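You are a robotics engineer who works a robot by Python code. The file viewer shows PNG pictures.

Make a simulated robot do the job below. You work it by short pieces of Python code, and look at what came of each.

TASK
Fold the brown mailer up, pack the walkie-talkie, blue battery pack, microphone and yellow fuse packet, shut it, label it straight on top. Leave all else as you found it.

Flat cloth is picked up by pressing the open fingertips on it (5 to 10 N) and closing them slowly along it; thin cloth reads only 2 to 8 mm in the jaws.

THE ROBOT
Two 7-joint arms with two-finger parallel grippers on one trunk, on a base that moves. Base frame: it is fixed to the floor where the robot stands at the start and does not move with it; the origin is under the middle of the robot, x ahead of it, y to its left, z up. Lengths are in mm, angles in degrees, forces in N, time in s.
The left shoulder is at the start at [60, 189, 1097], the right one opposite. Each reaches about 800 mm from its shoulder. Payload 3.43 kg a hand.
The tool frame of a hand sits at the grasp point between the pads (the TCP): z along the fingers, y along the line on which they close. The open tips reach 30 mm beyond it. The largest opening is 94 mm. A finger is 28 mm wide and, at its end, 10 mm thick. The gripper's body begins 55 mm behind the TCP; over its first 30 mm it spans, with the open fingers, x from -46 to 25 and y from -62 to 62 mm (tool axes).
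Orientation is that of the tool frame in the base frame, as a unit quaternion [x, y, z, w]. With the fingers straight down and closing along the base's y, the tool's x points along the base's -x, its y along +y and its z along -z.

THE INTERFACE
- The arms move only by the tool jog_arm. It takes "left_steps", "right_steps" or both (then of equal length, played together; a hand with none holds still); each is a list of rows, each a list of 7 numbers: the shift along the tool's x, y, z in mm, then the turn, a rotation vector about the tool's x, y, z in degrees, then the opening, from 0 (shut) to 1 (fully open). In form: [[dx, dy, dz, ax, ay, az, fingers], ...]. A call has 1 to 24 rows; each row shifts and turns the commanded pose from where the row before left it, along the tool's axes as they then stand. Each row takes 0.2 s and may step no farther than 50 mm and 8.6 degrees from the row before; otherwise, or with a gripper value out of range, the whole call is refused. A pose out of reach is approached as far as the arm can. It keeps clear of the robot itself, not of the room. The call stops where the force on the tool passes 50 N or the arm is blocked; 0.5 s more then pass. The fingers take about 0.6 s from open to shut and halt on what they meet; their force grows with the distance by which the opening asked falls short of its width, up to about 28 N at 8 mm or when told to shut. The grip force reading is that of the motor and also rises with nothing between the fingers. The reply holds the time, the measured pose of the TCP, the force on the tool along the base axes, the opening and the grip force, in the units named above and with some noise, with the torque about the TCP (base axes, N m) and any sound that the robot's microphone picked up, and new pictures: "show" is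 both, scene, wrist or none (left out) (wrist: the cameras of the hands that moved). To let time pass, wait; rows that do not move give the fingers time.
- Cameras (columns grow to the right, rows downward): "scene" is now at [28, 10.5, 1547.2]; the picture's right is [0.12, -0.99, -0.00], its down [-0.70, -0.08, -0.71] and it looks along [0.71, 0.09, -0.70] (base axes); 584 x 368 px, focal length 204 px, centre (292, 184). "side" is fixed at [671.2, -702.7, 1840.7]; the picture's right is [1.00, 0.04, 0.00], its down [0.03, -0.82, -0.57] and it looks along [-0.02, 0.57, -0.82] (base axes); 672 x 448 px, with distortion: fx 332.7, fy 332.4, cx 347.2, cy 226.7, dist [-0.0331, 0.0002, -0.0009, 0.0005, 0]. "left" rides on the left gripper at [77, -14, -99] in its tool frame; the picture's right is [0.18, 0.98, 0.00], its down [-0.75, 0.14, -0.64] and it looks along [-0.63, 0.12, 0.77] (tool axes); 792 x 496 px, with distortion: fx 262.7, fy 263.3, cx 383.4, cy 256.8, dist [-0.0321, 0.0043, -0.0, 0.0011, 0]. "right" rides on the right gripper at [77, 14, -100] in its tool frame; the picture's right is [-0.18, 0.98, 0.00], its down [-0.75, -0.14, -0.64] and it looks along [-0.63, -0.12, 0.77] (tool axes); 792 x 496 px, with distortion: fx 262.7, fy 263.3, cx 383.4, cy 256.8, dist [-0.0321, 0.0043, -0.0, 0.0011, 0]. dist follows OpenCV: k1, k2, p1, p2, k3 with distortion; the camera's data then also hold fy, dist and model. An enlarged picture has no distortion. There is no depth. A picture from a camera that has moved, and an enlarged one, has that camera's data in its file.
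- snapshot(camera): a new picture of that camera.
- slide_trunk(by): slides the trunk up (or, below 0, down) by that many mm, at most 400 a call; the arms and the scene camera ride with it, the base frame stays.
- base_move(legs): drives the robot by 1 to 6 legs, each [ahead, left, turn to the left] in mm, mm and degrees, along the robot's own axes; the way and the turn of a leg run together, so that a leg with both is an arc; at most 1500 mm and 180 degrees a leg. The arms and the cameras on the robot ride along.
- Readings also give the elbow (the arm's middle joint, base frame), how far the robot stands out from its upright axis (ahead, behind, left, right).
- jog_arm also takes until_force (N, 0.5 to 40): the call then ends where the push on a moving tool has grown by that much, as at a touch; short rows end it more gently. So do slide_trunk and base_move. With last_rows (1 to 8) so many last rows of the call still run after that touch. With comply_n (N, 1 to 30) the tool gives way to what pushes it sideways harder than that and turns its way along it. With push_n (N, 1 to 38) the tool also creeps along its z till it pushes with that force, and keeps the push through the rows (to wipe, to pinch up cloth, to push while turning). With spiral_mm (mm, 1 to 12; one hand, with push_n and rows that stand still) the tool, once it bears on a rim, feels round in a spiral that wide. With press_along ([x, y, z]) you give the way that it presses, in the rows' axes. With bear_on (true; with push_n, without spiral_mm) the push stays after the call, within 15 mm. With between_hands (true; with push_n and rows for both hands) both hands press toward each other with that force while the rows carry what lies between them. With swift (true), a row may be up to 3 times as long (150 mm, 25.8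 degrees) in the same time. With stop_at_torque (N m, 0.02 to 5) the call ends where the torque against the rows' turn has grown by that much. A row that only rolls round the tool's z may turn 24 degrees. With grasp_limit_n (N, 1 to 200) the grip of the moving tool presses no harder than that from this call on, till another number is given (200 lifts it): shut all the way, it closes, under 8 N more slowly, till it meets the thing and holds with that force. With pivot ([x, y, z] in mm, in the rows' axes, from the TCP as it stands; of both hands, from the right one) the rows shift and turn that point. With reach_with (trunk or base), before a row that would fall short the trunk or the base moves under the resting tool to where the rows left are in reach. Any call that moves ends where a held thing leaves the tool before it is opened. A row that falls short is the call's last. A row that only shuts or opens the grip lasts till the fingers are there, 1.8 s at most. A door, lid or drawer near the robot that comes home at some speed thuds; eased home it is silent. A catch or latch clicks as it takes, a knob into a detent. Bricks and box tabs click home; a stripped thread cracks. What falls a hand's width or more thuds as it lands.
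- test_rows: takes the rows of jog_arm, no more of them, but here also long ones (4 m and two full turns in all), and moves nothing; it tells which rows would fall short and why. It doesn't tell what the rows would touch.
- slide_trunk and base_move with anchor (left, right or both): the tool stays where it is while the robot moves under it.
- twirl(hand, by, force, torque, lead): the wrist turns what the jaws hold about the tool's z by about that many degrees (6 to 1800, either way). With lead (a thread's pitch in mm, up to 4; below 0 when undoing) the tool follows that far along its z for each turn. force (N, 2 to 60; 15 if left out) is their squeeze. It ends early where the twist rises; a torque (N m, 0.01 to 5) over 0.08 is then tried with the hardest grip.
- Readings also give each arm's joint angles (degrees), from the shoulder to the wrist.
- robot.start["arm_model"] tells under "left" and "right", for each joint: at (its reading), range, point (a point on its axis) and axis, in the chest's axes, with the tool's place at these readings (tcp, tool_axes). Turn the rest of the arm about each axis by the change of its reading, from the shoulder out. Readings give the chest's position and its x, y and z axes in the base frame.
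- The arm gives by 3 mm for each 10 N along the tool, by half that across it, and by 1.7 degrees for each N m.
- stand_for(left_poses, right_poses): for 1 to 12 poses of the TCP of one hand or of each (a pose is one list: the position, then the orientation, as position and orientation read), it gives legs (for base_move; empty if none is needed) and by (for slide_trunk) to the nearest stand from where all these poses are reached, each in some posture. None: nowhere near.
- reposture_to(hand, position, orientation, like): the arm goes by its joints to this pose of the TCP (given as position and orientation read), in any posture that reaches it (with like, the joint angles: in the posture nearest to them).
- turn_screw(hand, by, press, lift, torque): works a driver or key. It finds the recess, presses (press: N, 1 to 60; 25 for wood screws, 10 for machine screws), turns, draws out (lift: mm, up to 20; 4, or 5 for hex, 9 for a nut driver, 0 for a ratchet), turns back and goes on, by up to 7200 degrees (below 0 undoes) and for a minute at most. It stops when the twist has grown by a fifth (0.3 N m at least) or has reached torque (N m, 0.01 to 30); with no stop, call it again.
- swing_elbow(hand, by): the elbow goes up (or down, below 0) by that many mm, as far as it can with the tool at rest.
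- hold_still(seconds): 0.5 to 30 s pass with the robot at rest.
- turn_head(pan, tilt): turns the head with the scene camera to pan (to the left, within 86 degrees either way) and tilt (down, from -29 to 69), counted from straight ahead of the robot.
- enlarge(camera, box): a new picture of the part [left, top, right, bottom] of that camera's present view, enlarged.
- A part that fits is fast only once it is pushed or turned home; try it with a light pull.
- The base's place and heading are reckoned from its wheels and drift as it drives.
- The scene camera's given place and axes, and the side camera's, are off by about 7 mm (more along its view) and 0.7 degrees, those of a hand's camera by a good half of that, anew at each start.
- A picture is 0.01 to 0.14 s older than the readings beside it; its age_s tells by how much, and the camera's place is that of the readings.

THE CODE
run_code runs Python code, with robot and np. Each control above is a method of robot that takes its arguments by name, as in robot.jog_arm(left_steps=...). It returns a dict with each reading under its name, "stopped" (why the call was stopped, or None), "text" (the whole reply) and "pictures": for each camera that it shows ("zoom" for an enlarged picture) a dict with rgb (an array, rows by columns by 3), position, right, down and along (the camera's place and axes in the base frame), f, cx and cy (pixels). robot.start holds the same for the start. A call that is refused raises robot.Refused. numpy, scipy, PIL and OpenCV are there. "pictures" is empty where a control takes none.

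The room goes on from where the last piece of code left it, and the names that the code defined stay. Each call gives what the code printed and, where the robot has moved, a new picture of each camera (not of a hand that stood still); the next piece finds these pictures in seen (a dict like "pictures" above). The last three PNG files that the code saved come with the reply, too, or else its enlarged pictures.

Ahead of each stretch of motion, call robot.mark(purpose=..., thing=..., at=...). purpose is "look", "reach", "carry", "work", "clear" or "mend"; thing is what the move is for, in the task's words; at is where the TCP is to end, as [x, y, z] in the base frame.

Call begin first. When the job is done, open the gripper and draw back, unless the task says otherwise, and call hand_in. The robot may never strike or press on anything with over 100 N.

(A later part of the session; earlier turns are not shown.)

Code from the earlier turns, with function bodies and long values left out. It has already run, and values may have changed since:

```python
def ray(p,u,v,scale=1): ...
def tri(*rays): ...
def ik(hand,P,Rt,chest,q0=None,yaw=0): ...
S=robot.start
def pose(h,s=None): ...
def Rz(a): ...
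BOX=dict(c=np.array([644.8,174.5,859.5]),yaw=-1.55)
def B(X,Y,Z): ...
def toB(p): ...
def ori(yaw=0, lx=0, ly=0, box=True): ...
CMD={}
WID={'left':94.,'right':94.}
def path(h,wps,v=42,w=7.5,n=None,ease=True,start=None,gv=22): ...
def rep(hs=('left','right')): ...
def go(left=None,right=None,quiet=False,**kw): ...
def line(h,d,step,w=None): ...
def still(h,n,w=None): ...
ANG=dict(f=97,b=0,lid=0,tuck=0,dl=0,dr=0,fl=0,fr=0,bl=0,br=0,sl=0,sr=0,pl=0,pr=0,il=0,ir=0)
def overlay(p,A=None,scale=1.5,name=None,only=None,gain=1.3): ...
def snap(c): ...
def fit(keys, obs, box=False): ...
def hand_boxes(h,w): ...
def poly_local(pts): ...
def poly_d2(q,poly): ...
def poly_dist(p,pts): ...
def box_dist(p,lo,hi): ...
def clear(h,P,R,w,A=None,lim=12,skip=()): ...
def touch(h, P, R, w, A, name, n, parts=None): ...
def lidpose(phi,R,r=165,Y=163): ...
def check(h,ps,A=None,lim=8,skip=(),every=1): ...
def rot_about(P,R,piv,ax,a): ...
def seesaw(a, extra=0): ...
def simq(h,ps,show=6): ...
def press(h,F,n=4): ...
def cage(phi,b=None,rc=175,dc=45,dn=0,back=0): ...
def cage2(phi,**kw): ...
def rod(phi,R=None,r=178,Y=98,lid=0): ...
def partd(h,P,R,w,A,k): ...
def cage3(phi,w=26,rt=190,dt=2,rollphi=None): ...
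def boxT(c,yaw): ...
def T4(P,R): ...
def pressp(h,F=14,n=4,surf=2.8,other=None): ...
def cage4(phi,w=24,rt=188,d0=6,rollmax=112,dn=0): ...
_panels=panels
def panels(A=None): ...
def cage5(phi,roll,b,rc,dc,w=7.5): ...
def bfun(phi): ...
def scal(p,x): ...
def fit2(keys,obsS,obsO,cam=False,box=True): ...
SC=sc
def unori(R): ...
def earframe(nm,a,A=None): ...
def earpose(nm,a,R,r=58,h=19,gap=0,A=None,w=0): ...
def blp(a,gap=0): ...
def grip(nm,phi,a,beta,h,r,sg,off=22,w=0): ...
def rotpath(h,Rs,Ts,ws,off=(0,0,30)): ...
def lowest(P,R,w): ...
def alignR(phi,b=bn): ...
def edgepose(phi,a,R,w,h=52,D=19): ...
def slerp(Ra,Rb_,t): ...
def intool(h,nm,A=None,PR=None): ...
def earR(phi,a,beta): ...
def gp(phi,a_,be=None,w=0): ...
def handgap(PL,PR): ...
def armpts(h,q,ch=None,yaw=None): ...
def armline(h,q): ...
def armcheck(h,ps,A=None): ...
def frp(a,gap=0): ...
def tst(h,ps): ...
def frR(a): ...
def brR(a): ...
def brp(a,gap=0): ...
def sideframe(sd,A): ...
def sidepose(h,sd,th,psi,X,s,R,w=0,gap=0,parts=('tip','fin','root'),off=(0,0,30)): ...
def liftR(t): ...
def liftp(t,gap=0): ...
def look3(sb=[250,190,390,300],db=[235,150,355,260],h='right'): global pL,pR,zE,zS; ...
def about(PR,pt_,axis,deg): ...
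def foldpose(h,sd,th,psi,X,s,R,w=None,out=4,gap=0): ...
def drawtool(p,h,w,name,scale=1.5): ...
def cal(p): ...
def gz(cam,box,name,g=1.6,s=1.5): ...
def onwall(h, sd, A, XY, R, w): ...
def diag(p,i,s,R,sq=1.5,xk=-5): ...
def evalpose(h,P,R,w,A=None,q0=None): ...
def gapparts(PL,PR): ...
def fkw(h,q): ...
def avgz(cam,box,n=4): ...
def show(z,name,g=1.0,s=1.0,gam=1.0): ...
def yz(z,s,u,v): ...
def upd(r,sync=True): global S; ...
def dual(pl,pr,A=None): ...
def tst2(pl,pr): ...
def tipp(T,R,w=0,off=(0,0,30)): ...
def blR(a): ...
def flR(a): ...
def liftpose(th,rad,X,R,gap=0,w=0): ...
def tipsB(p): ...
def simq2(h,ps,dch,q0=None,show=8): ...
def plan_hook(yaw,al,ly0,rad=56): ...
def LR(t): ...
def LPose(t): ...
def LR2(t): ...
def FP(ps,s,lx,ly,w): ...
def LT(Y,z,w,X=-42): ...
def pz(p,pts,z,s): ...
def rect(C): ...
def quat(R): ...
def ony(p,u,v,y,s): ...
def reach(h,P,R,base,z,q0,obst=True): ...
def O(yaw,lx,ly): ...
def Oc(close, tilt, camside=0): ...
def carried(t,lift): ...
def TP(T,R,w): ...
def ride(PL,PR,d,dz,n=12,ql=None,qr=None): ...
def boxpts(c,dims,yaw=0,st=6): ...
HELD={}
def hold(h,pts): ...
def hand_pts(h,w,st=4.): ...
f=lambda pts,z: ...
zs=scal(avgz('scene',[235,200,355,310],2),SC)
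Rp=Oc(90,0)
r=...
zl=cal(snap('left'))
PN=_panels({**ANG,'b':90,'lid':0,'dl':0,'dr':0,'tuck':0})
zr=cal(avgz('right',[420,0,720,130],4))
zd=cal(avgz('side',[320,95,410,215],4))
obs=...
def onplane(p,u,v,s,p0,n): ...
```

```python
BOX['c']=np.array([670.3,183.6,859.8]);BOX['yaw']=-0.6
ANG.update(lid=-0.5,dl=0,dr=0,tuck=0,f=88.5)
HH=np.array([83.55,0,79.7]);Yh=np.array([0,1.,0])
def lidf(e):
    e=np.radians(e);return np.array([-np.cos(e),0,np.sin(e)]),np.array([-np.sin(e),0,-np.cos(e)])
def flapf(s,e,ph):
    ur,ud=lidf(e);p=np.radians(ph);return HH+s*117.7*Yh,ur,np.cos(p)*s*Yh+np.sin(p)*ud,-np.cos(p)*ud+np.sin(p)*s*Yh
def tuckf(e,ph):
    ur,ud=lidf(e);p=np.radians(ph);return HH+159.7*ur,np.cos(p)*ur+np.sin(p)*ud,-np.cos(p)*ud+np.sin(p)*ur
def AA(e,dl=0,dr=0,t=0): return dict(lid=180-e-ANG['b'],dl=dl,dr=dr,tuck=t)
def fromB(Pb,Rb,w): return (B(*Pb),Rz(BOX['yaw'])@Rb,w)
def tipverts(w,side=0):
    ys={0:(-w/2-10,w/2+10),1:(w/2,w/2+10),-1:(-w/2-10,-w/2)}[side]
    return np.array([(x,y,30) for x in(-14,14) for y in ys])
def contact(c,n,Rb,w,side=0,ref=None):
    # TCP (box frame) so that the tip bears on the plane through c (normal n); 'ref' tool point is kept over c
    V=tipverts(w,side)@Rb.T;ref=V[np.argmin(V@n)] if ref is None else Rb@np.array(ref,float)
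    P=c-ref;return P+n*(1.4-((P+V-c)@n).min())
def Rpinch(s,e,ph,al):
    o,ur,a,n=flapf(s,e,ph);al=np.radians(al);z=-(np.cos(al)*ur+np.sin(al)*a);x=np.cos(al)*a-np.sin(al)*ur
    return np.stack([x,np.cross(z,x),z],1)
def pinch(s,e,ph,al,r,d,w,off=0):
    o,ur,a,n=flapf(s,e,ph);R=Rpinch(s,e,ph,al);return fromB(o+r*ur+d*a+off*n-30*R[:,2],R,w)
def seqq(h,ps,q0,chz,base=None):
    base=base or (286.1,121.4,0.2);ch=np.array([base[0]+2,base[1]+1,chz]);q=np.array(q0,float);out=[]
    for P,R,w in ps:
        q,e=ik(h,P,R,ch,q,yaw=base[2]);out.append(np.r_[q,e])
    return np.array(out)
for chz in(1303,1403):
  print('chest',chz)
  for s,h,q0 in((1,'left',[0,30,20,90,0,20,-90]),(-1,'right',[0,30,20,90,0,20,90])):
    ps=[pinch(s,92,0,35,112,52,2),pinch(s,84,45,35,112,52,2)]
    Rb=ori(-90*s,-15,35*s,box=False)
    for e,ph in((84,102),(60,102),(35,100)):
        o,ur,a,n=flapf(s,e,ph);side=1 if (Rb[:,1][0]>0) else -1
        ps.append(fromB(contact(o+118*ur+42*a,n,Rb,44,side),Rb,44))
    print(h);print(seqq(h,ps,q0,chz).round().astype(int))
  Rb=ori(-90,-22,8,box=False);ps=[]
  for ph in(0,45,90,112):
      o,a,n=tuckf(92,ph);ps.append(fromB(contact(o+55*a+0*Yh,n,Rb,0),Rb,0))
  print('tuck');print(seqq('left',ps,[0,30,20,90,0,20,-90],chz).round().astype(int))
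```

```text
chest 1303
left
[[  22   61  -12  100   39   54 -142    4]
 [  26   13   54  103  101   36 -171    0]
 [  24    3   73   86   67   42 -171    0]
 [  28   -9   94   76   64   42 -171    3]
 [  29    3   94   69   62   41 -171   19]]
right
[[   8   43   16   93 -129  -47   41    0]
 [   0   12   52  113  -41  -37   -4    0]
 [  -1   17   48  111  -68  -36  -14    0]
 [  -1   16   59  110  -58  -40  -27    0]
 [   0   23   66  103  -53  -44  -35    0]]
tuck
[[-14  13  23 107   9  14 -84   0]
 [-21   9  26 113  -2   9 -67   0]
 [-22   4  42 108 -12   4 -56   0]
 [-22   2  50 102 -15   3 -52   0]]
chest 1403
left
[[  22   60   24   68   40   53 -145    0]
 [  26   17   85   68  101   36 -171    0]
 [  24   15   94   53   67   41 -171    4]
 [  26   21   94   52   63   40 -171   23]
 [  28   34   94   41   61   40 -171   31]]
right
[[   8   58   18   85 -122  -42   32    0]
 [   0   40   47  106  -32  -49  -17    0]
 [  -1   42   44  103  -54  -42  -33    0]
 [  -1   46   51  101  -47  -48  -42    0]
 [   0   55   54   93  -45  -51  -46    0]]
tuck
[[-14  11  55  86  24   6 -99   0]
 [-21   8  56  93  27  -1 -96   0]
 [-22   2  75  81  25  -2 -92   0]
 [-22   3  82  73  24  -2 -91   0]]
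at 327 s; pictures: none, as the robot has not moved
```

```python
def tuckpath(e,phs,Rb,Y,s0=52,w=0,h='left'):
    out=[];V=tipverts(w);ref=V[np.argmin((V@Rb.T)@np.array([0.5,0,0.85]))]
    for ph in phs:
        o,a,n=tuckf(e,ph);Pb=contact(o+s0*a+Y*Yh,n,Rb,w,0,ref)
        P,R,_=fromB(Pb,Rb,w);P=touch(h,P,R,w,AA(e,t=ph),['tuck'],-n);out.append((P,R,w))
    return out
def squeeze(s,e,ph,Rb,r,d,w):
    o,ur,a,n=flapf(s,e,ph);side=1 if Rb[0,1]>0 else -1
    ref=(-14,side*w/2,30)
    return fromB(contact(o+r*ur+d*a,n,Rb,w,side,ref),Rb,w)
def plan(dz,show=True):
    PL=(CMD['left'][0]+[0,0,dz],CMD['left'][1],72);PR=(CMD['right'][0]+[0,0,dz],CMD['right'][1],0)
    Rt=ori(-90,-25,28,box=False);RT=Rz(BOX['yaw'])@Rt
    L1=path('left',[TP(B(-30,85,150),slerp(PL[1],ori(-30,-28,12),0.5),72),TP(B(20,170,270),ori(-70,-28,25),0),TP(B(100,165,300),RT,0)],start=PL,gv=60)
    Rk=ori(0,0,0)
    R1=path('right',[TP(B(-10,-150,230),slerp(PR[1],Rk,0.7),0),TP(B(-17,-70,115),Rk,0),TP(B(-17,-68,27),Rk,0)],start=PR)
    tp=tuckpath(92,np.arange(0,113,8),Rt,-25)
    L2=path('left',[(tp[0][0]+[20,80,8],RT,0),(tp[0][0]+[9,0,0],RT,0)],start=L1[-1])
    pR=pinch(-1,92,0,35,112,52,40);pR0=pinch(-1,92,0,35,112+45*0.82,52+45*0.57,40)
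    R2=path('right',[TP(B(-17,-68,70),Rk,48),TP(B(-15,-90,150),ori(15,-18,-8),48),TP(B(20,-170,235),ori(60,-22,-28),44),TP(B(75,-198,245),ori(90,-8,-35),40),pR0,pR],start=R1[-1])
    pL=pinch(1,92,0,35,112,52,40);pL0=pinch(1,92,0,35,112+45*0.82,52+45*0.57,40)
    L3=tp+tp[-2:5:-2]
    L4=path('left',[(L3[-1][0]+[10,50,22],RT,0),TP(B(80,150,290),ori(-90,-12,33),40),pL0,pL],start=L3[-1])
    out={}
    for s,h in((1,'left'),(-1,'right')):
        br=[pinch(s,92-8*t,50*t,35,112,52,0) for t in np.linspace(0,1,8)]
        Rq=ori(-90*s,-10,38*s,box=False);Rb0=Rpinch(s,84,50,35)
        sq=[squeeze(s,84,50+52*t,slerp(Rb0,Rq,t),119,44,44) for t in np.linspace(0,1,9)]
        tl=[squeeze(s,e,102,Rq,119,44,44) for e in np.linspace(84,35,9)]
        out[h]=(br,sq,tl)
    seq={'left':[L1,L2,L3,L4,*out['left']],'right':[R1,R2,*out['right']]}
    for h in seq:
        q=seqq(h,sum(seq[h],[]),S[h+'_joint angles'],1303+dz);i=0
        print(h,'max err',q[:,7].max().round(1),'max step',np.abs(np.diff(q[:,:7],axis=0)).max(0).round())
        for p in seq[h]:
            i+=len(p)
            if show: print('   ',len(p),q[i-len(p)//2-1].round().astype(int),q[i-1].round().astype(int))
    return seq
for dz in(60,100): print(dz);seq=plan(dz)
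```

```text
60
left max err 0.0 max step [ 8. 11.  7. 11. 17.  8. 10.]
    15 [ 14  20  43 120 -39 -30 -17   0] [  23   30   17  111 -101  -35    0    0]
    7 [  3  29  17 109 -88 -27   6   0] [-10  27  22 106 -71 -22   1   0]
    19 [-13  14  43 110 -45 -27 -24   0] [-13  14  40 111 -49 -26 -20   0]
    10 [  17   31   16  111 -112  -37   15    0] [  22   61    8   83 -140  -53   35    0]
    8 [  26   48   20   99 -110  -38   19    0] [ 25  32  45 107 -57 -42 -12   0]
    9 [ 27  36  41 107 -78 -40 -14   0] [  25   42   31  102 -104  -40   -7    0]
    9 [ 28  44  39 102 -97 -38 -20   0] [ 31  51  45  95 -92 -37 -29   0]
right max err 0.0 max step [ 6. 18. 21. 11. 69.  9. 78.]
    12 [-20  12  52  97  -2  14  31   0] [-31  55  50  66   0  10  31   0]
    20 [ -9   0  75  95 -42 -22  14   0] [   8   44   35   77 -127  -45   39    0]
    8 [  7  26  55  85 -93 -34  22   0] [ -3   3  85  86 -36 -35  -1   0]
    9 [  0   8  80  87 -59 -37  -3   0] [  3  19  68  85 -86 -38   1   0]
    9 [  3  18  79  82 -77 -39 -11   0] [  3  26  85  73 -71 -40 -19   0]
100
left max err 0.0 max step [ 8. 11.  7. 12. 18.  8. 11.]
    15 [ 14  26  48 113 -34 -33 -22   0] [ 23  34  22 106 -94 -34  -8   0]
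    7 [  3  32  23 104 -78 -27  -4   0] [-10  30  29 101 -61 -23  -9   0]
    19 [-13  20  47 106 -39 -31 -31   0] [-13  20  45 107 -42 -30 -28   0]
    10 [  17   36   20  107 -105  -36    7    0] [  22   67    9   79 -138  -51   33    0]
    8 [  26   54   23   94 -107  -37   15    0] [ 25  39  48 100 -54 -44 -15   0]
    9 [ 27  43  44 100 -75 -41 -19   0] [  25   49   34   96 -101  -39  -11    0]
    9 [ 28  51  41  95 -95 -38 -23   0] [ 31  59  45  88 -91 -37 -31   0]
right max err 0.0 max step [ 6. 13. 15. 19. 27. 14. 31.]
    13 [-20  19  55  92  -3   9  32   0] [-31  64  48  59   0   9  31   0]
    20 [ -9  21  62 100 -28 -32  -1   0] [   8   56   23   81 -123  -42   33    0]
    8 [  7  40  44  89 -83 -34   9   0] [ -3  26  69  92 -28 -45 -11   0]
    9 [  0  29  66  91 -49 -44 -16   0] [  3  36  56  89 -76 -39 -13   0]
    9 [  3  38  64  86 -67 -42 -24   0] [  3  47  68  78 -63 -44 -31   0]
at 327 s; pictures: none, as the robot has not moved
```

```python
L1,L2,L3,L4,brL,sqL,tlL=seq['left'];R1,R2,brR,sqR,tlR=seq['right']
S0=dict(S);S['chest position']=[S['chest position'][0],S['chest position'][1],S['chest position'][2]+100]
check('left',L1,AA(92),lim=25);check('right',[(a,b,37) for a,b,c in R1],AA(92),lim=25)
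dual(L1+[L1[-1]]*(max(0,len(R1)-len(L1))),R1+[R1[-1]]*(max(0,len(L1)-len(R1))))
hp=HELD['right'];HELD['right']=None
check('left',L2,AA(92),lim=25);check('right',R2,AA(92),lim=25)
phs=list(np.arange(0,113,8));At=[AA(92,t=p) for p in phs]+[AA(92,t=max(p,55)) for p in phs[-2:5:-2]]
check('left',L3,At,lim=25);check('right',[pinch(-1,92,0,35,112,52,3)]*len(At),At,lim=25)
check('left',L4,AA(92,t=55),lim=25)
Ab=[AA(92-8*t,50*t,50*t,55) for t in np.linspace(0,1,8)];As=[AA(84,50+52*t,50+52*t,55) for t in np.linspace(0,1,9)];Al=[AA(e,102,102,55) for e in np.linspace(84,35,9)]
for h,ps,A in(('left',brL,Ab),('left',[(a,b,44) for a,b,c in brL[-1:]],Ab[-1:]),('left',sqL,As),('left',tlL,Al),('right',tlR,Al)): check(h,ps,A,lim=25)
print(sqL[0][0]-brL[-1][0])
HELD['right']=hp;S=S0
```

```text
left 15 rows; near: {}
right 13 rows; near: {'pr': (18.9, 'fin-', 11), 'ir': (18.8, 'fin-', 11), 'fr': (23.4, 'fin-', 11), 'br': (24.9, 'fin-', 11), 'base': (17.8, 'held', 12), 'table': (20.4, 'held', 12)}
  arms, hands, L-lid, R-lid, R-sign [200. 155.  96.  57. 237.] [ 3  9  0 13  6]
left 7 rows; near: {'tuck': (7.7, 'fin-', 6)}
right 20 rows; near: {'fr': (21.6, 'tip-', 3), 'pr': (14.1, 'tip-', 3), 'ir': (14.1, 'tip-', 3), 'sr': (20.4, 'tip-', 3), 'dr': (18.6, 'tip-', 18)}
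left 19 rows; near: {'tuck': (-0.6, 'fin-', 1)}
right 19 rows; near: {'dr': (0.1, 'fin-', 0)}
left 10 rows; near: {'tuck': (5.5, 'tip-', 0), 'dl': (18.6, 'tip+', 8)}
left 8 rows; near: {'dl': (-1.4, 'tip+', 0)}
left 1 rows; near: {'dl': (20.6, 'fin-', 0)}
left 9 rows; near: {'dl': (0.0, 'tip+', 0)}
left 9 rows; near: {'dl': (-0.0, 'tip+', 0), 'lid': (20.1, 'fin+', 8), 'f': (9.2, 'tip-', 8), 'fl': (10.7, 'tip-', 8), 'sl': (7.7, 'tip-', 8), 'pl': (8.3, 'tip-', 8), 'il': (10.3, 'tip-', 8), 'tuck': (22.1, 'fin-', 8)}
right 9 rows; near: {'dr': (-0.0, 'tip-', 0), 'lid': (20.1, 'fin-', 8), 'f': (9.2, 'tip+', 8), 'fr': (10.7, 'tip+', 8), 'sr': (7.7, 'tip+', 8), 'pr': (8.3, 'tip+', 8), 'ir': (10.3, 'tip+', 8), 'tuck': (22.1, 'fin+', 8)}
[-15.8 -13.4  -2.7]
at 327 s; pictures: none, as the robot has not moved
```

```python
robot.mark(purpose='clear',thing='microphone',at=(CMD['left'][0]+[0,0,100]).round().tolist())
r=upd(robot.slide_trunk(by=100));print(r['stopped'],r['chest position']);rep()
if not r['stopped']:
    Rt=ori(-90,-25,28,box=False);RT=Rz(BOX['yaw'])@Rt;Rk=ori(0,0,0)
    WID['left']=72
    L1=path('left',[TP(B(-30,85,150),slerp(CMD['left'][1],ori(-30,-28,12),0.5),72),TP(B(20,170,270),ori(-70,-28,25),0),TP(B(100,165,300),RT,0)],gv=60)
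    L1=[(P,R,72 if i<3 else 0) for i,(P,R,w) in enumerate(L1)]
    R1=path('right',[TP(B(-10,-150,230),slerp(CMD['right'][1],Rk,0.7),0),TP(B(-19,-70,115),Rk,0),TP(B(-19,-67,42),Rk,0)],n=len(L1))
    print(tst2(L1,R1));simq('left',L1,4);simq('right',R1,4)
    robot.mark(purpose='carry',thing='yellow fuse packet',at=TP(B(-17,-68,27),Rk,0)[0].round().tolist())
    r=go(left=L1,right=R1)
    zr=cal(snap('right'));overlay(zr,name='zr.png',scale=1.6,gain=2.0)
    zl=cal(snap('left'));overlay(zl,name='zl.png',scale=1.6,gain=1.6)
```

```text
None [289.8, 121.3, 1406.0]
left tcp [629.8 245.1 996.6] tipsB [-41.1  61.1 106.8] err [0. 0. 0.] [0. 0. 0.] F [0.2, -0.8, -0.4] T [0.01, -0.01, -0.03] w 72.2 g 0.1 q [-13  49  42  94   0  -5  13]
right tcp [ 668.5  -83.7 1315.4] tipsB [  10.2 -267.   427. ] err [0. 0. 0.] [0. 0. 0.] F [-0.2, -0.2, -0.9] T [0.01, 0.02, 0.02] w 37.2 g 16.3 q [  4 -17  41 114   4  24  27]
t 328.4 stopped: None {'stops so far': '2, the hardest at 67 N'}
every row is in reach
    0 [-13  47  43  96   2  -8   9   0]
    5 [  4  31  50 110 -18 -32 -15   0]
    9 [ 23  26  42 115 -54 -35 -25   0]
    14 [ 23  34  23 106 -93 -34  -9   0]
    max step [ 5.   3.9  5.2  3.7 10.9  7.5  5.8] max err 0.0
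    0 [  3 -16  42 114   4  23  27   0]
    5 [-13   6  53 103  -2  10  32   0]
    9 [-25  30  55  84  -3   8  34   0]
    14 [-31  61  49  61   0   9  32   0]
    max step [3.4 7.2 2.6 5.7 1.5 3.2 1.2] max err 0.0
left tcp [ 759.2  361.  1184.5] tipsB [ 99.7 165.5 300.7] err [-0.3  0.6  0.7] [-0.2 -0.   0. ] F [-0.6, 0.1, -0.7] T [0.01, 0.0, -0.02] w 0.2 g 21.6 q [ 23  32  27 103 -93 -34  -9]
right tcp [651.9 116.8 933.8] tipsB [-17.6 -67.   44. ] err [ 1.3 -0.   2. ] [-0.1 -0.1 -0.2] F [0.1, -0.2, -0.8] T [0.02, -0.03, -0.03] w 37.2 g 16.0 q [-31  65  40  69  -2   6  35]
t 332.4 stopped: None {"left joints allow a turn about the tool's z of": [200.0, -180.0], "right joints allow a turn about the tool's z of": [140.0, -360.0], 'stops so far': '2, the hardest at 67 N'}
at 332 s; pictures: scene, right, left, side, zr.png, zl.png
```

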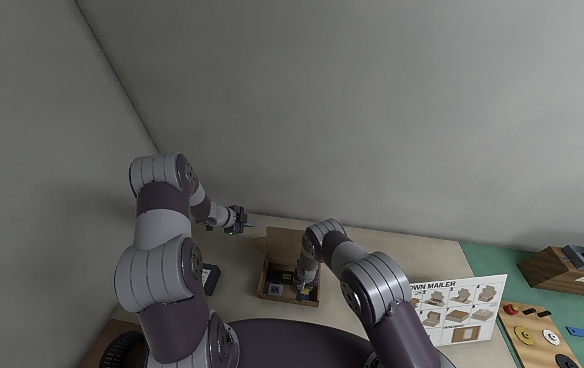

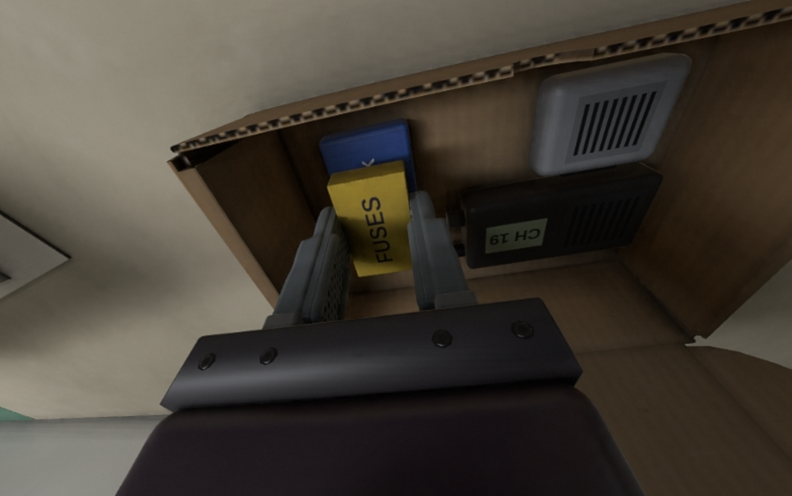

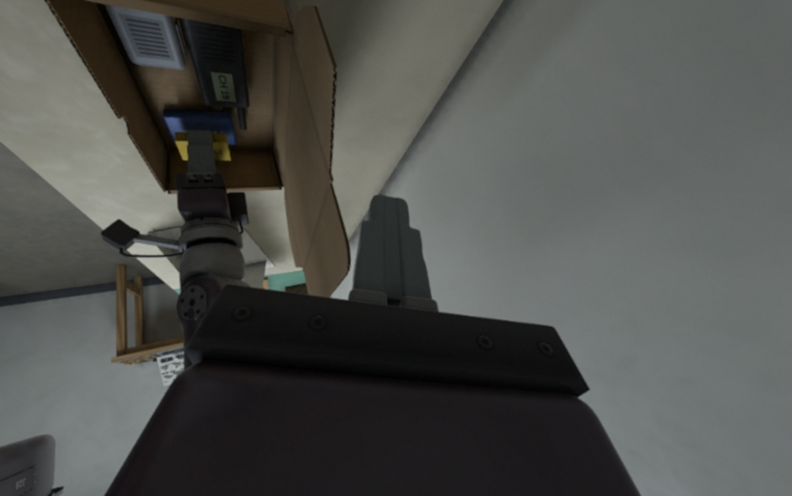

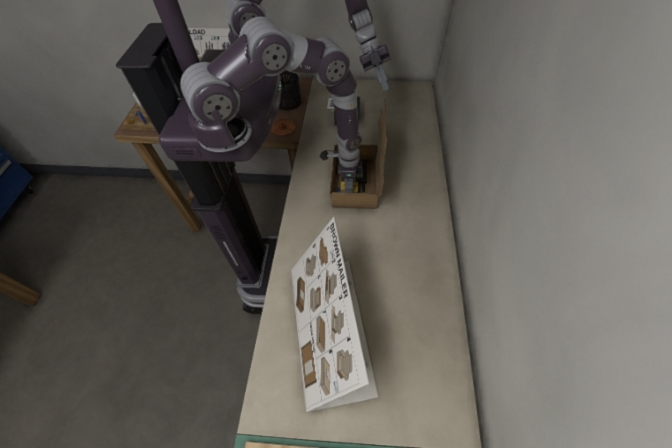

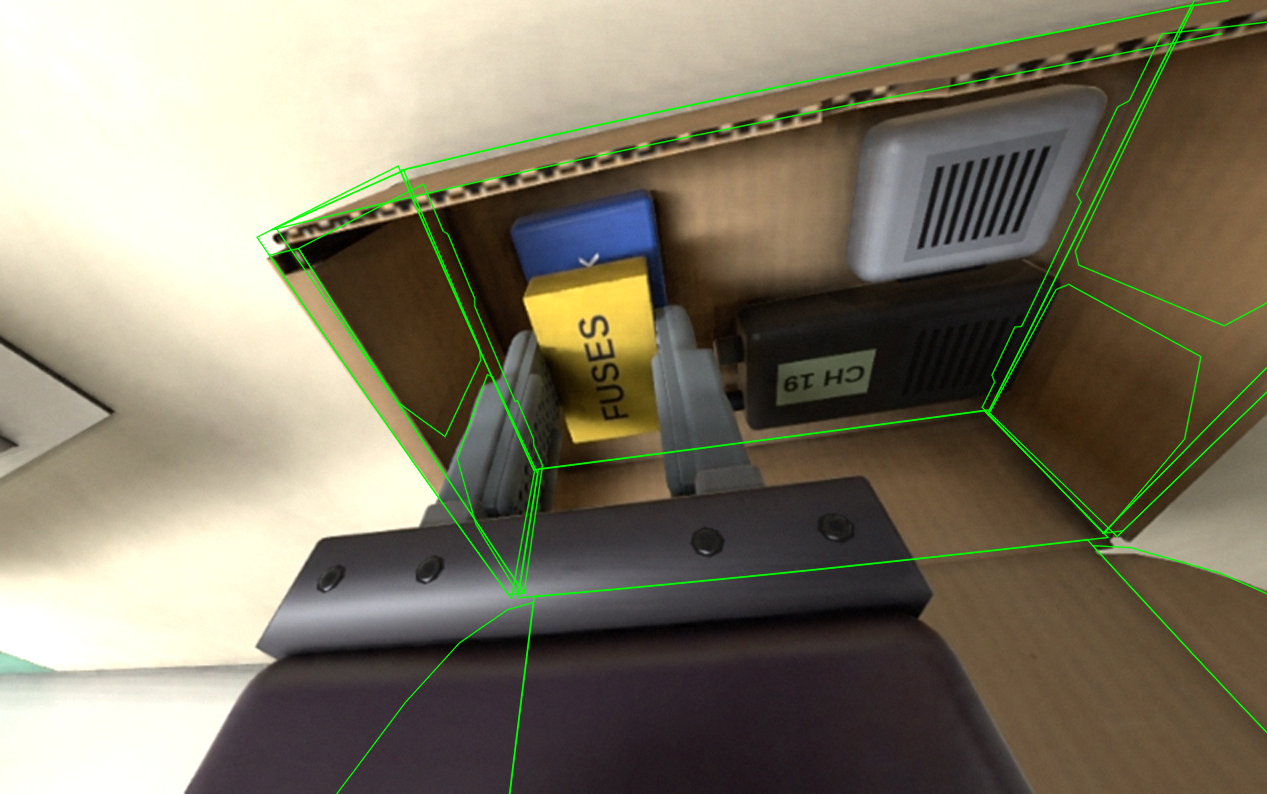

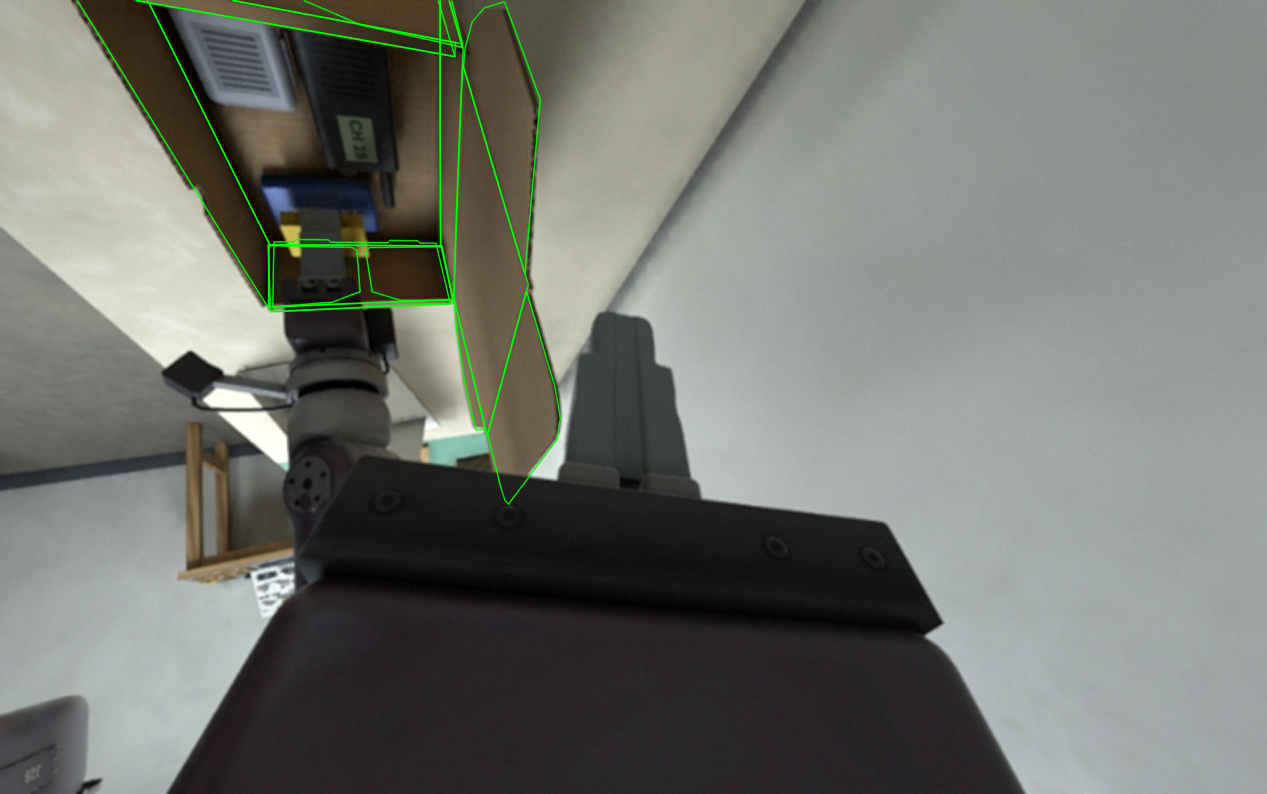

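```python
r=go(right=line('right',(0,0,-19),5),until_force=2.5)
CMD['left']=pose('left') if r['stopped'] else CMD['left']
print(r['stopped'])
zr=cal(snap('right'));show(zr,'zr.png',2.0,1.6)
```

```text
right tcp [651.4 117.6 914.2] tipsB [-18.1 -66.3  24.4] err [0.8 0.8 1.4] [-0.1 -0.1 -0.2] F [-0.8, -0.3, 0.4] T [-0.01, -0.02, 0.0] w 37.2 g 15.7 q [-31  70  39  65  -3   6  35]
t 333.6 stopped: None {"right joints allow a turn about the tool's z of": [140.0, -360.0], 'stops so far': '2, the hardest at 67 N'}
None
at 334 s; pictures: scene, right, side, zr.png
```

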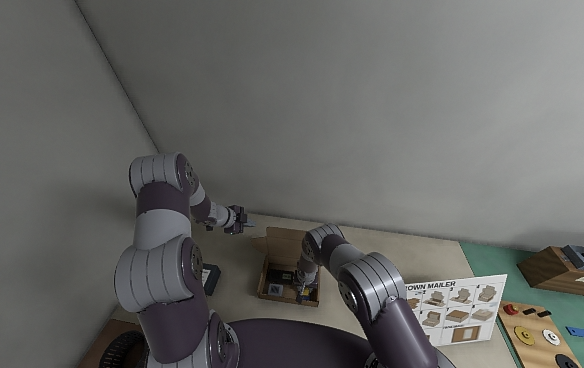

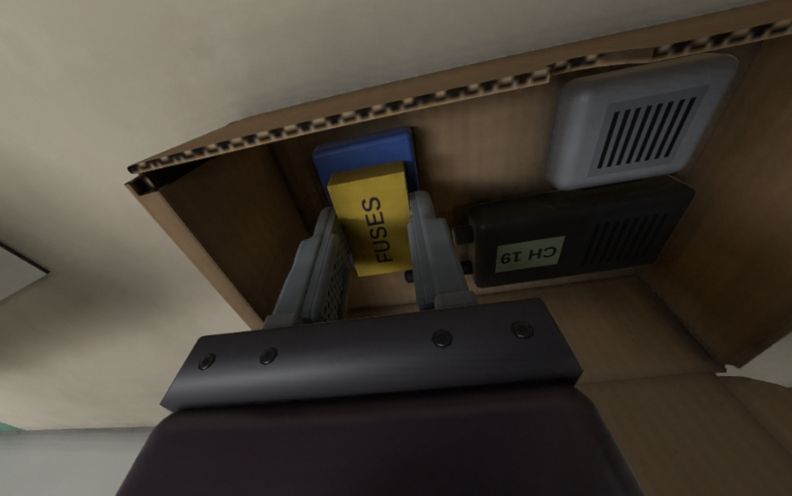

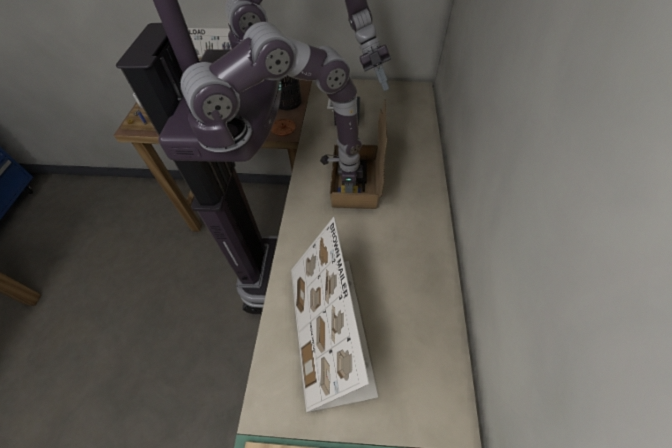

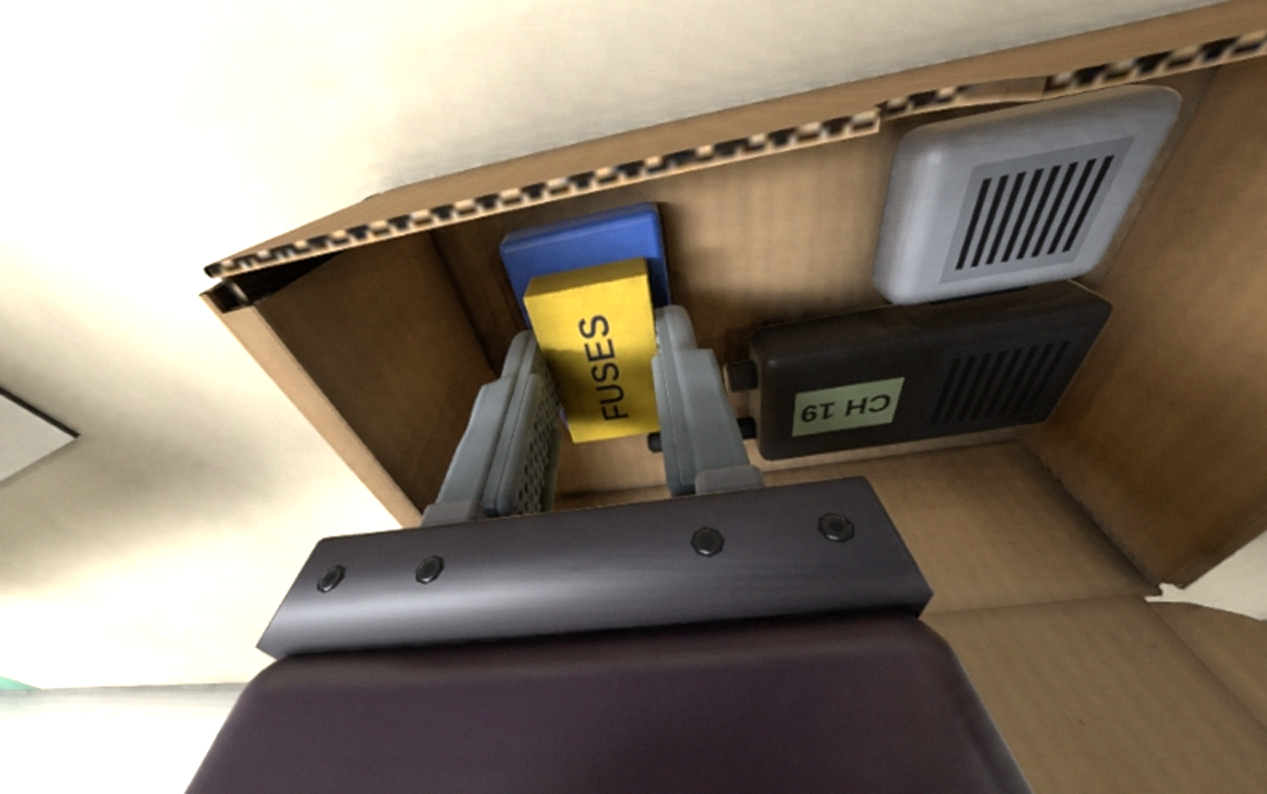

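```python
robot.mark(purpose='clear',thing='yellow fuse packet',at=(CMD['right'][0]+[0,0,100]).round().tolist())
r=go(right=still('right',1,46),quiet=True);HELD['right']=None
pR=pinch(-1,92,0,35,112,52,46);pR0=pinch(-1,92,0,35,112+45*0.82,52+45*0.57,46)
R2=path('right',[TP(B(-19,-67,60),Rk,46),TP(B(-18,-75,140),ori(10,-20,-12),46),TP(B(20,-165,232),ori(55,-22,-28),46),TP(B(75,-198,245),ori(90,-8,-35),46),pR0,pR])
tp=tuckpath(92,np.arange(0,113,8),Rt,-25)
L2=[(*CMD['left'],0)]*10+path('left',[(tp[0][0]+[22,90,4],RT,0),(tp[0][0]+[9,0,0],RT,0)],n=len(R2)-10)
simq('right',R2,10);check('right',R2,AA(92),lim=20);check('left',L2,AA(92),lim=20);dual(L2,R2);print(tst2(L2,R2))
```

```text
0 [-31  66  40  68   0   6  32   0]
    2 [-31  52  47  81   5  -9  24   0]
    4 [-30  39  55  93   1 -30  22   0]
    6 [-19  33  57  99 -13 -36  10   0]
    8 [ -7  27  56 103 -30 -37   0   0]
    10 [  5  26  51 106 -52 -37  -4   0]
    12 [ 10  33  41 103 -75 -35   1   0]
    14 [ 13  40  31  98 -99 -36   9   0]
    16 [  12   53   20   87 -126  -44   32    0]
    18 [   8   59   21   83 -122  -42   31    0]
    max step [ 6.4  8.3  6.4  8.2 14.6 11.7 16.1] max err 0.0
right 19 rows; near: {'ir': (15.7, 'fin-', 0), 'pr': (15.8, 'fin-', 0)}
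left 19 rows; near: {'tuck': (7.7, 'fin-', 18)}
  arms, hands, L-lid, R-lid, R-sign [211. 139. 139.  59. 127.] [ 4 18 17  0 12]
every row is in reach
at 334 s; pictures: scene, right, side
```

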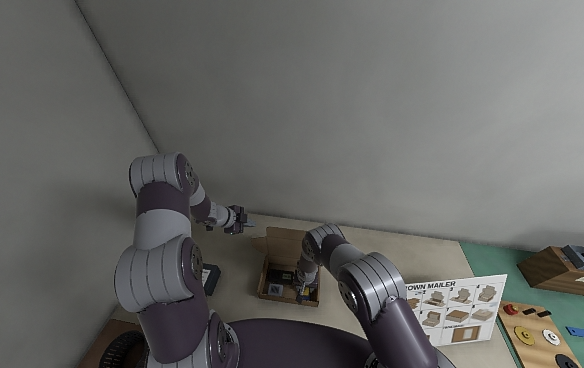

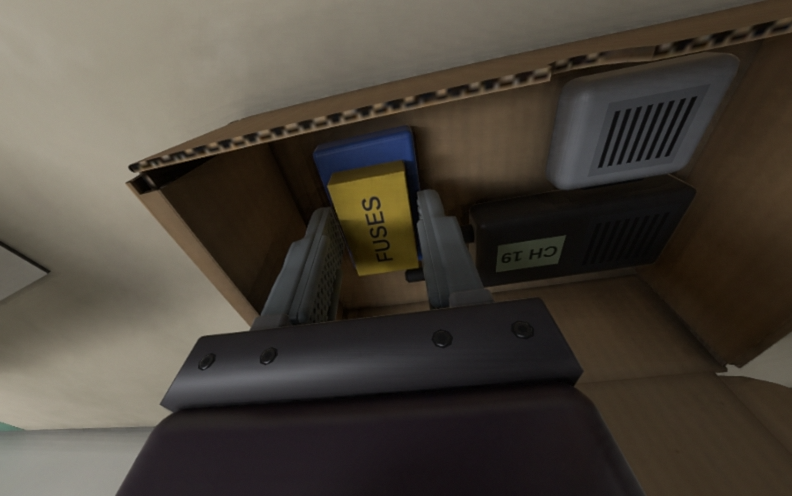

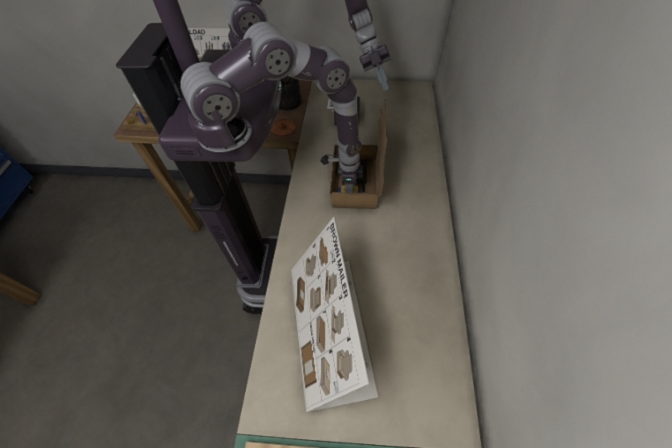

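```python
robot.mark(purpose='reach',thing='lid of the brown mailer (right dust flap and tuck)',at=pR[0].round().tolist())
r=go(left=L2,right=R2)
zr=cal(snap('right'));overlay(zr,name='zr.png',scale=1.6,gain=1.5)
zl=cal(snap('left'));overlay(zl,name='zl.png',scale=1.6,gain=1.6)
zd=cal(avgz('side',[310,70,440,230],2));overlay(zd,name='zd.png',scale=2)
```

```text
left tcp [ 782.   161.1 1186.9] tipsB [124.6 -34.1 303.1] err [-1.9  1.2  2.1] [ 0.1  0.  -0.1] F [1.0, -0.8, 0.0] T [0.0, 0.03, -0.03] w 0.2 g 21.9 q [-10  27  35  98 -61 -24 -10]
right tcp [ 756.2   -6.9 1076.2] tipsB [  87.  -172.4  191.8] err [-0.5 -2.7  0.2] [-0.1  0.1 -0. ] F [-0.1, -0.3, -0.5] T [0.01, 0.01, 0.02] w 46.1 g 0.1 q [   8   48   43   66 -126  -45   37]
t 339.1 stopped: None {"left joints allow a turn about the tool's z of": [220.0, -190.0], "right joints allow a turn about the tool's z of": [140.0, -220.0], 'stops so far': '2, the hardest at 67 N'}
at 339 s; pictures: scene, right, left, side, zr.png, zl.png, zd.png
```

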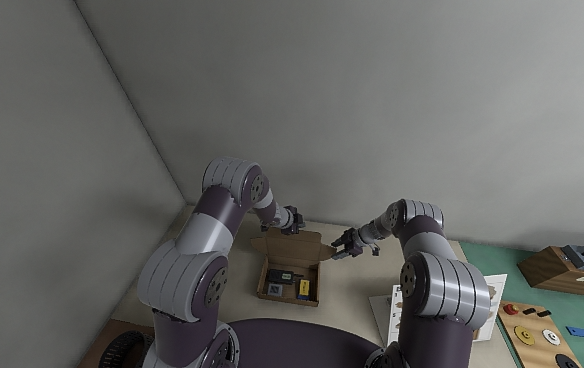

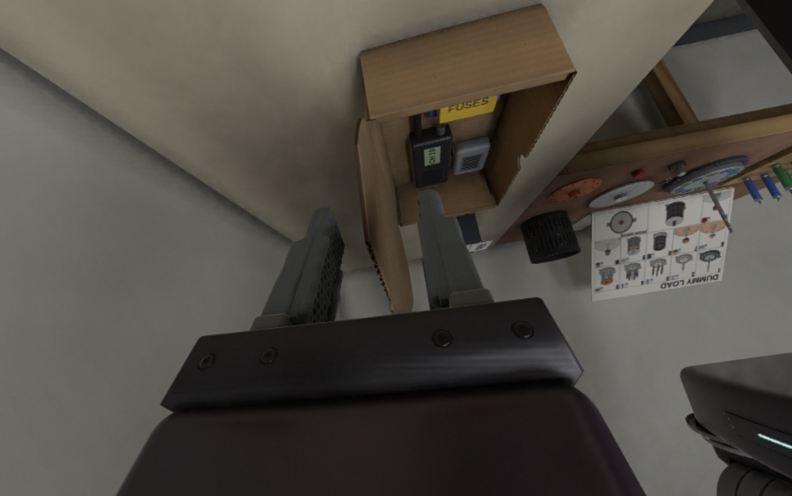

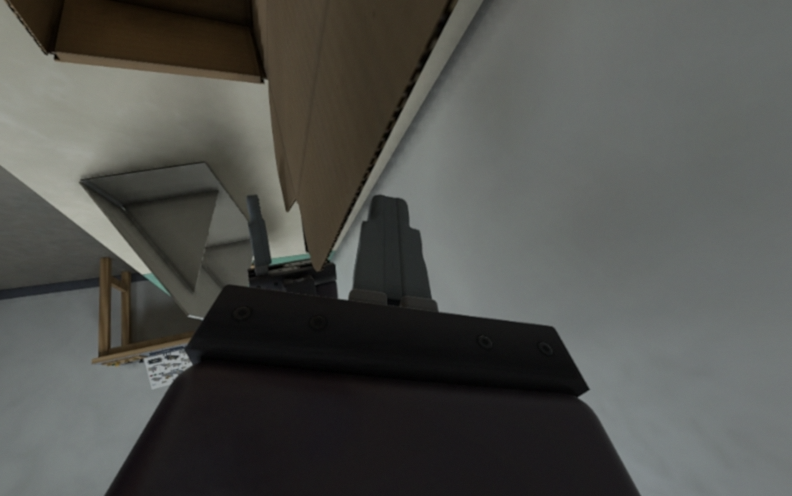

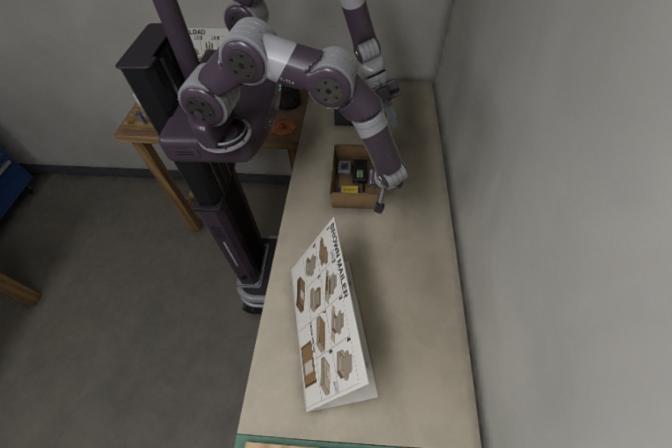

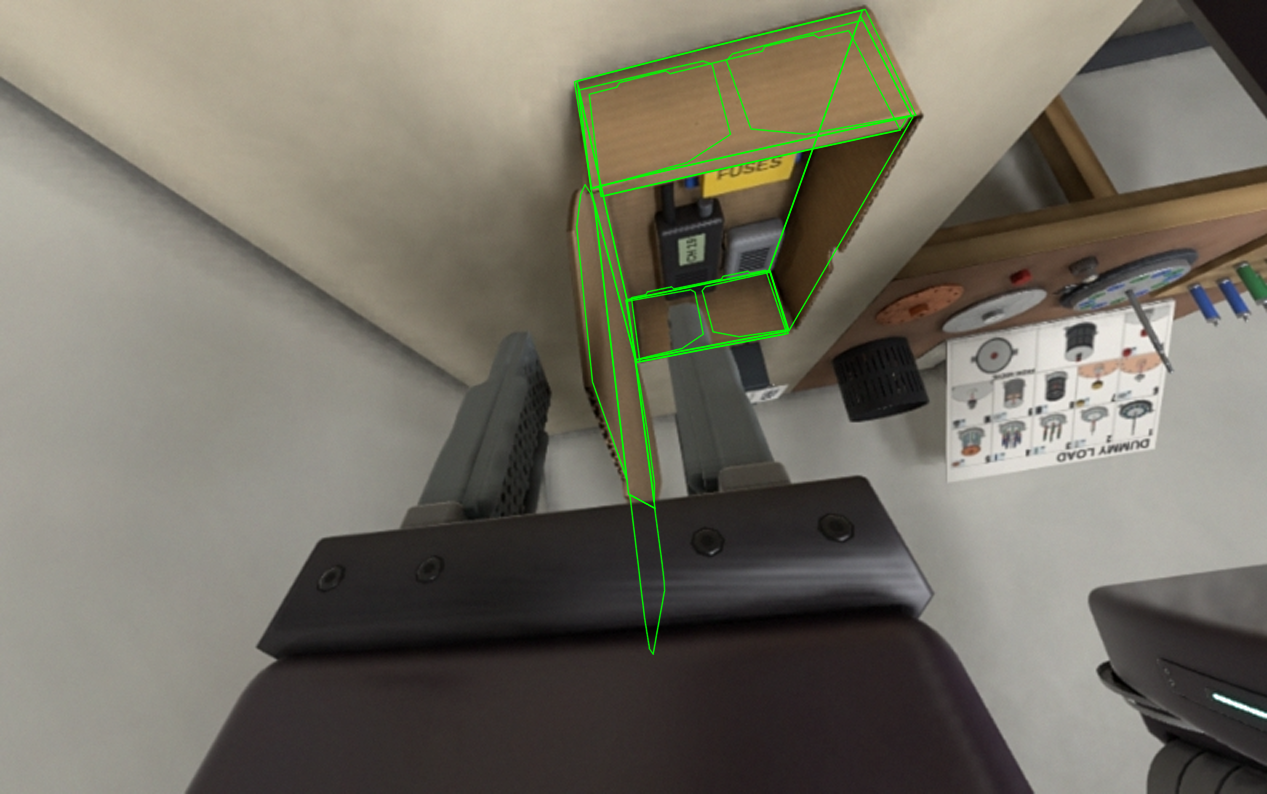

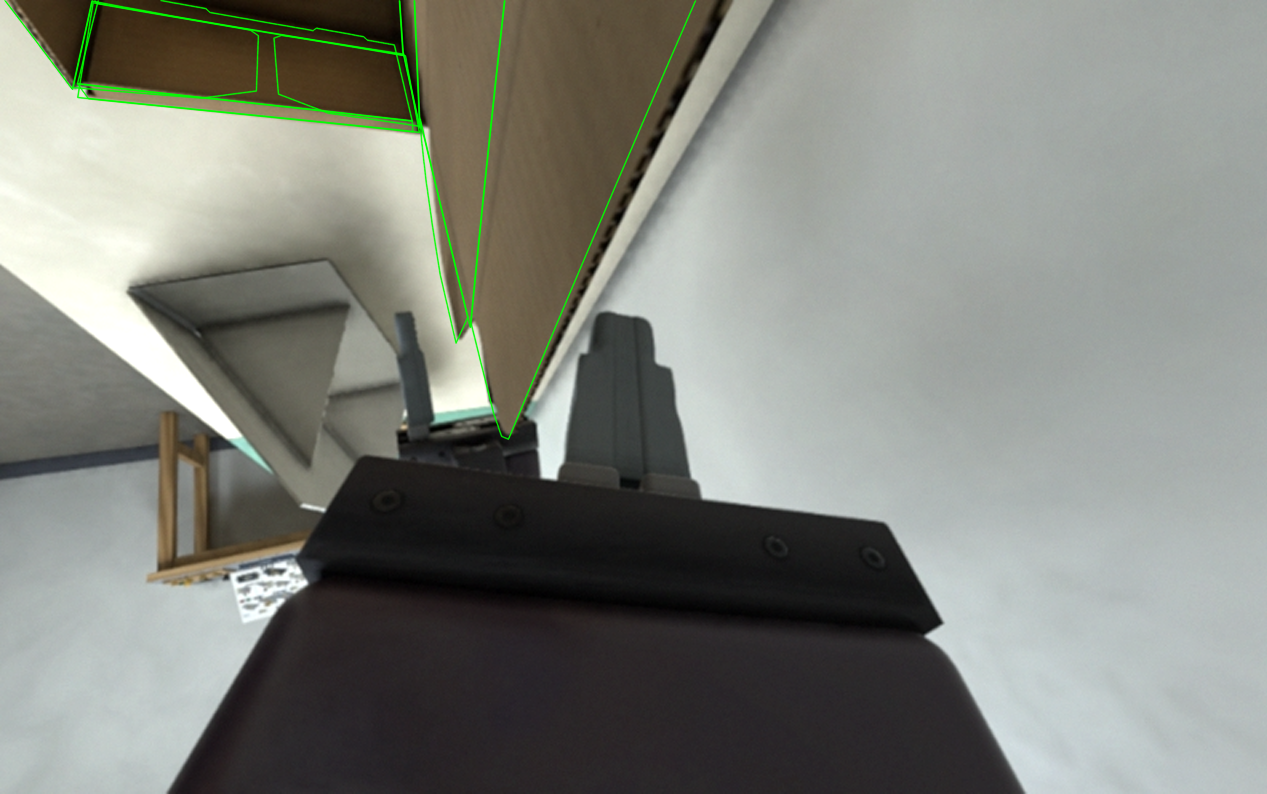

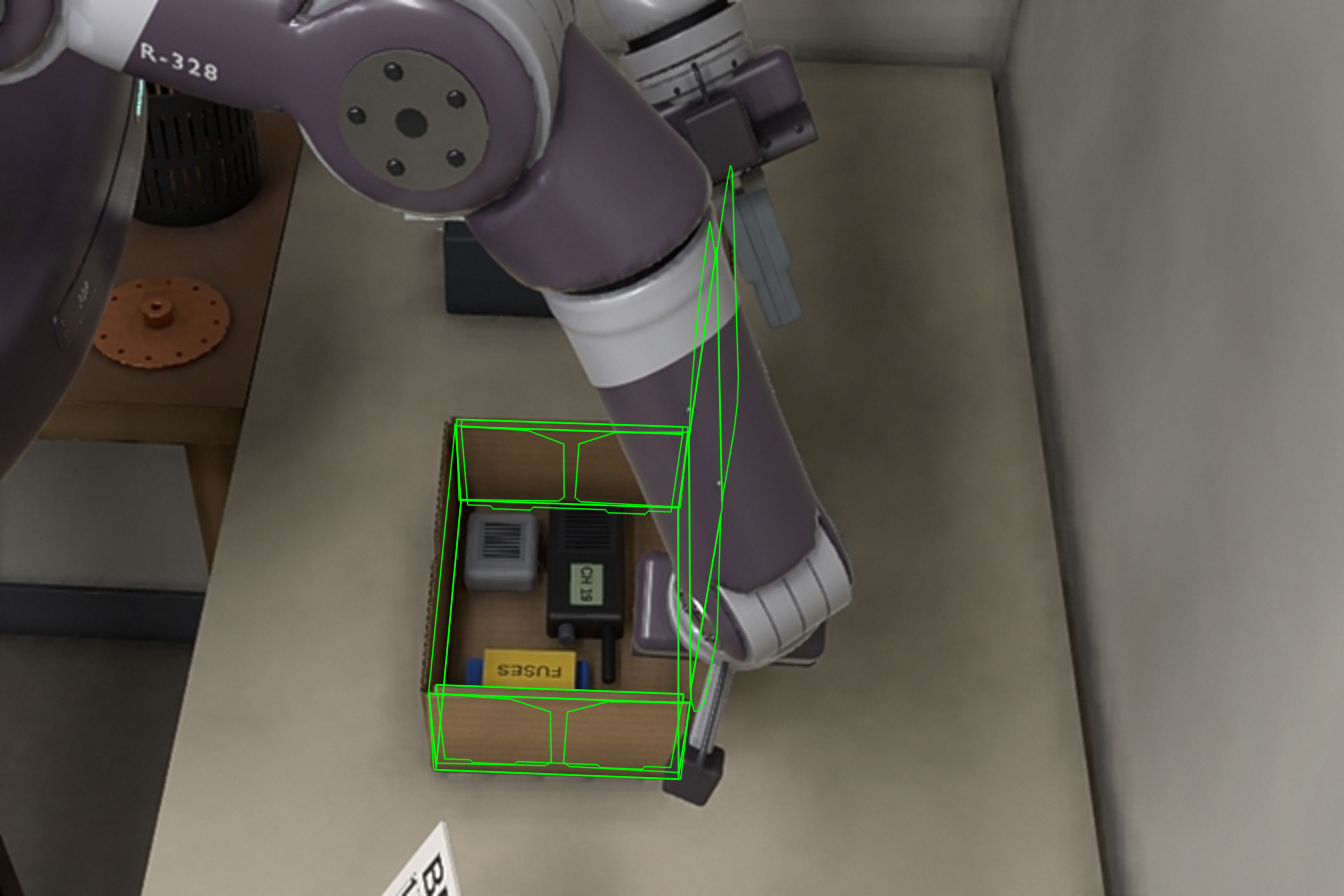

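```python
robot.mark(purpose='work',thing='tuck flap of the brown mailer',at=tp[-1][0].round().tolist())
P,R=CMD['right']
r=go(right=[(P+[1.2,2.0,0],R,20),(P+[1.2,2.0,0],R,0),(P+[1.2,2.0,0],R,0)],grasp_limit_n=12)
offL=np.array([2.5,0,-2.0])
if not r['stopped'] and S['right_gripper_width']<6:
    r=go(left=[(P+offL,R,0) for P,R,w in tp[:6]])
    zl=cal(snap('left'));overlay(zl,AA(92,t=40),name='zl.png',scale=1.6,gain=1.6)
    zr=cal(snap('right'));overlay(zr,AA(92,t=40),name='zr.png',scale=1.6,gain=1.5)
    zs=scal(avgz('scene',[235,200,355,310],2),SC);overlay(zs,AA(92,t=40),name='zs.png',scale=2)
    rep(['right'])
```

```text
right tcp [ 759.1   -4.6 1076.6] tipsB [  90.2 -170.2  192.2] err [ 1.2 -2.4  0.6] [-0.3 -0.6 -0.2] F [0.7, -2.4, -0.4] T [-0.11, -0.15, -0.08] w 2.4 g 12.4 q [   7   48   43   66 -126  -44   37]
t 342.8 stopped: None {'left_mean force': [-0.02, 0.09, 0.05], 'right_mean force': [0.87, -1.3, 0.38], "right joints allow a turn about the tool's z of": [140.0, -230.0], 'stops so far': '2, the hardest at 67 N'}
left tcp [ 728.1  162.2 1177.2] tipsB [ 70.8 -33.6 293.5] err [1.  1.8 4. ] [-0.1 -0.3  0. ] F [1.7, -0.3, 8.1] T [0.03, -0.05, 0.03] w 0.2 g 21.7 q [-12  18  47 102 -46 -28 -24]
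t 344.3 stopped: None {"left joints allow a turn about the tool's z of": [190.0, -200.0], 'stops so far': '2, the hardest at 67 N'}
right tcp [ 756.1   -1.7 1075.4] tipsB [  87.1 -167.3  190.9] err [-1.8  0.5 -0.6] [-0.3 -0.7  0.3] F [-2.2, -0.7, 0.5] T [-0.09, -0.31, 0.16] w 3.0 g 13.7 q [   7   48   43   66 -125  -44   36]
t 344.3 stopped: None {"left joints allow a turn about the tool's z of": [190.0, -200.0], 'stops so far': '2, the hardest at 67 N'}
at 344 s; pictures: scene, right, left, side, zl.png, zr.png, zs.png
```

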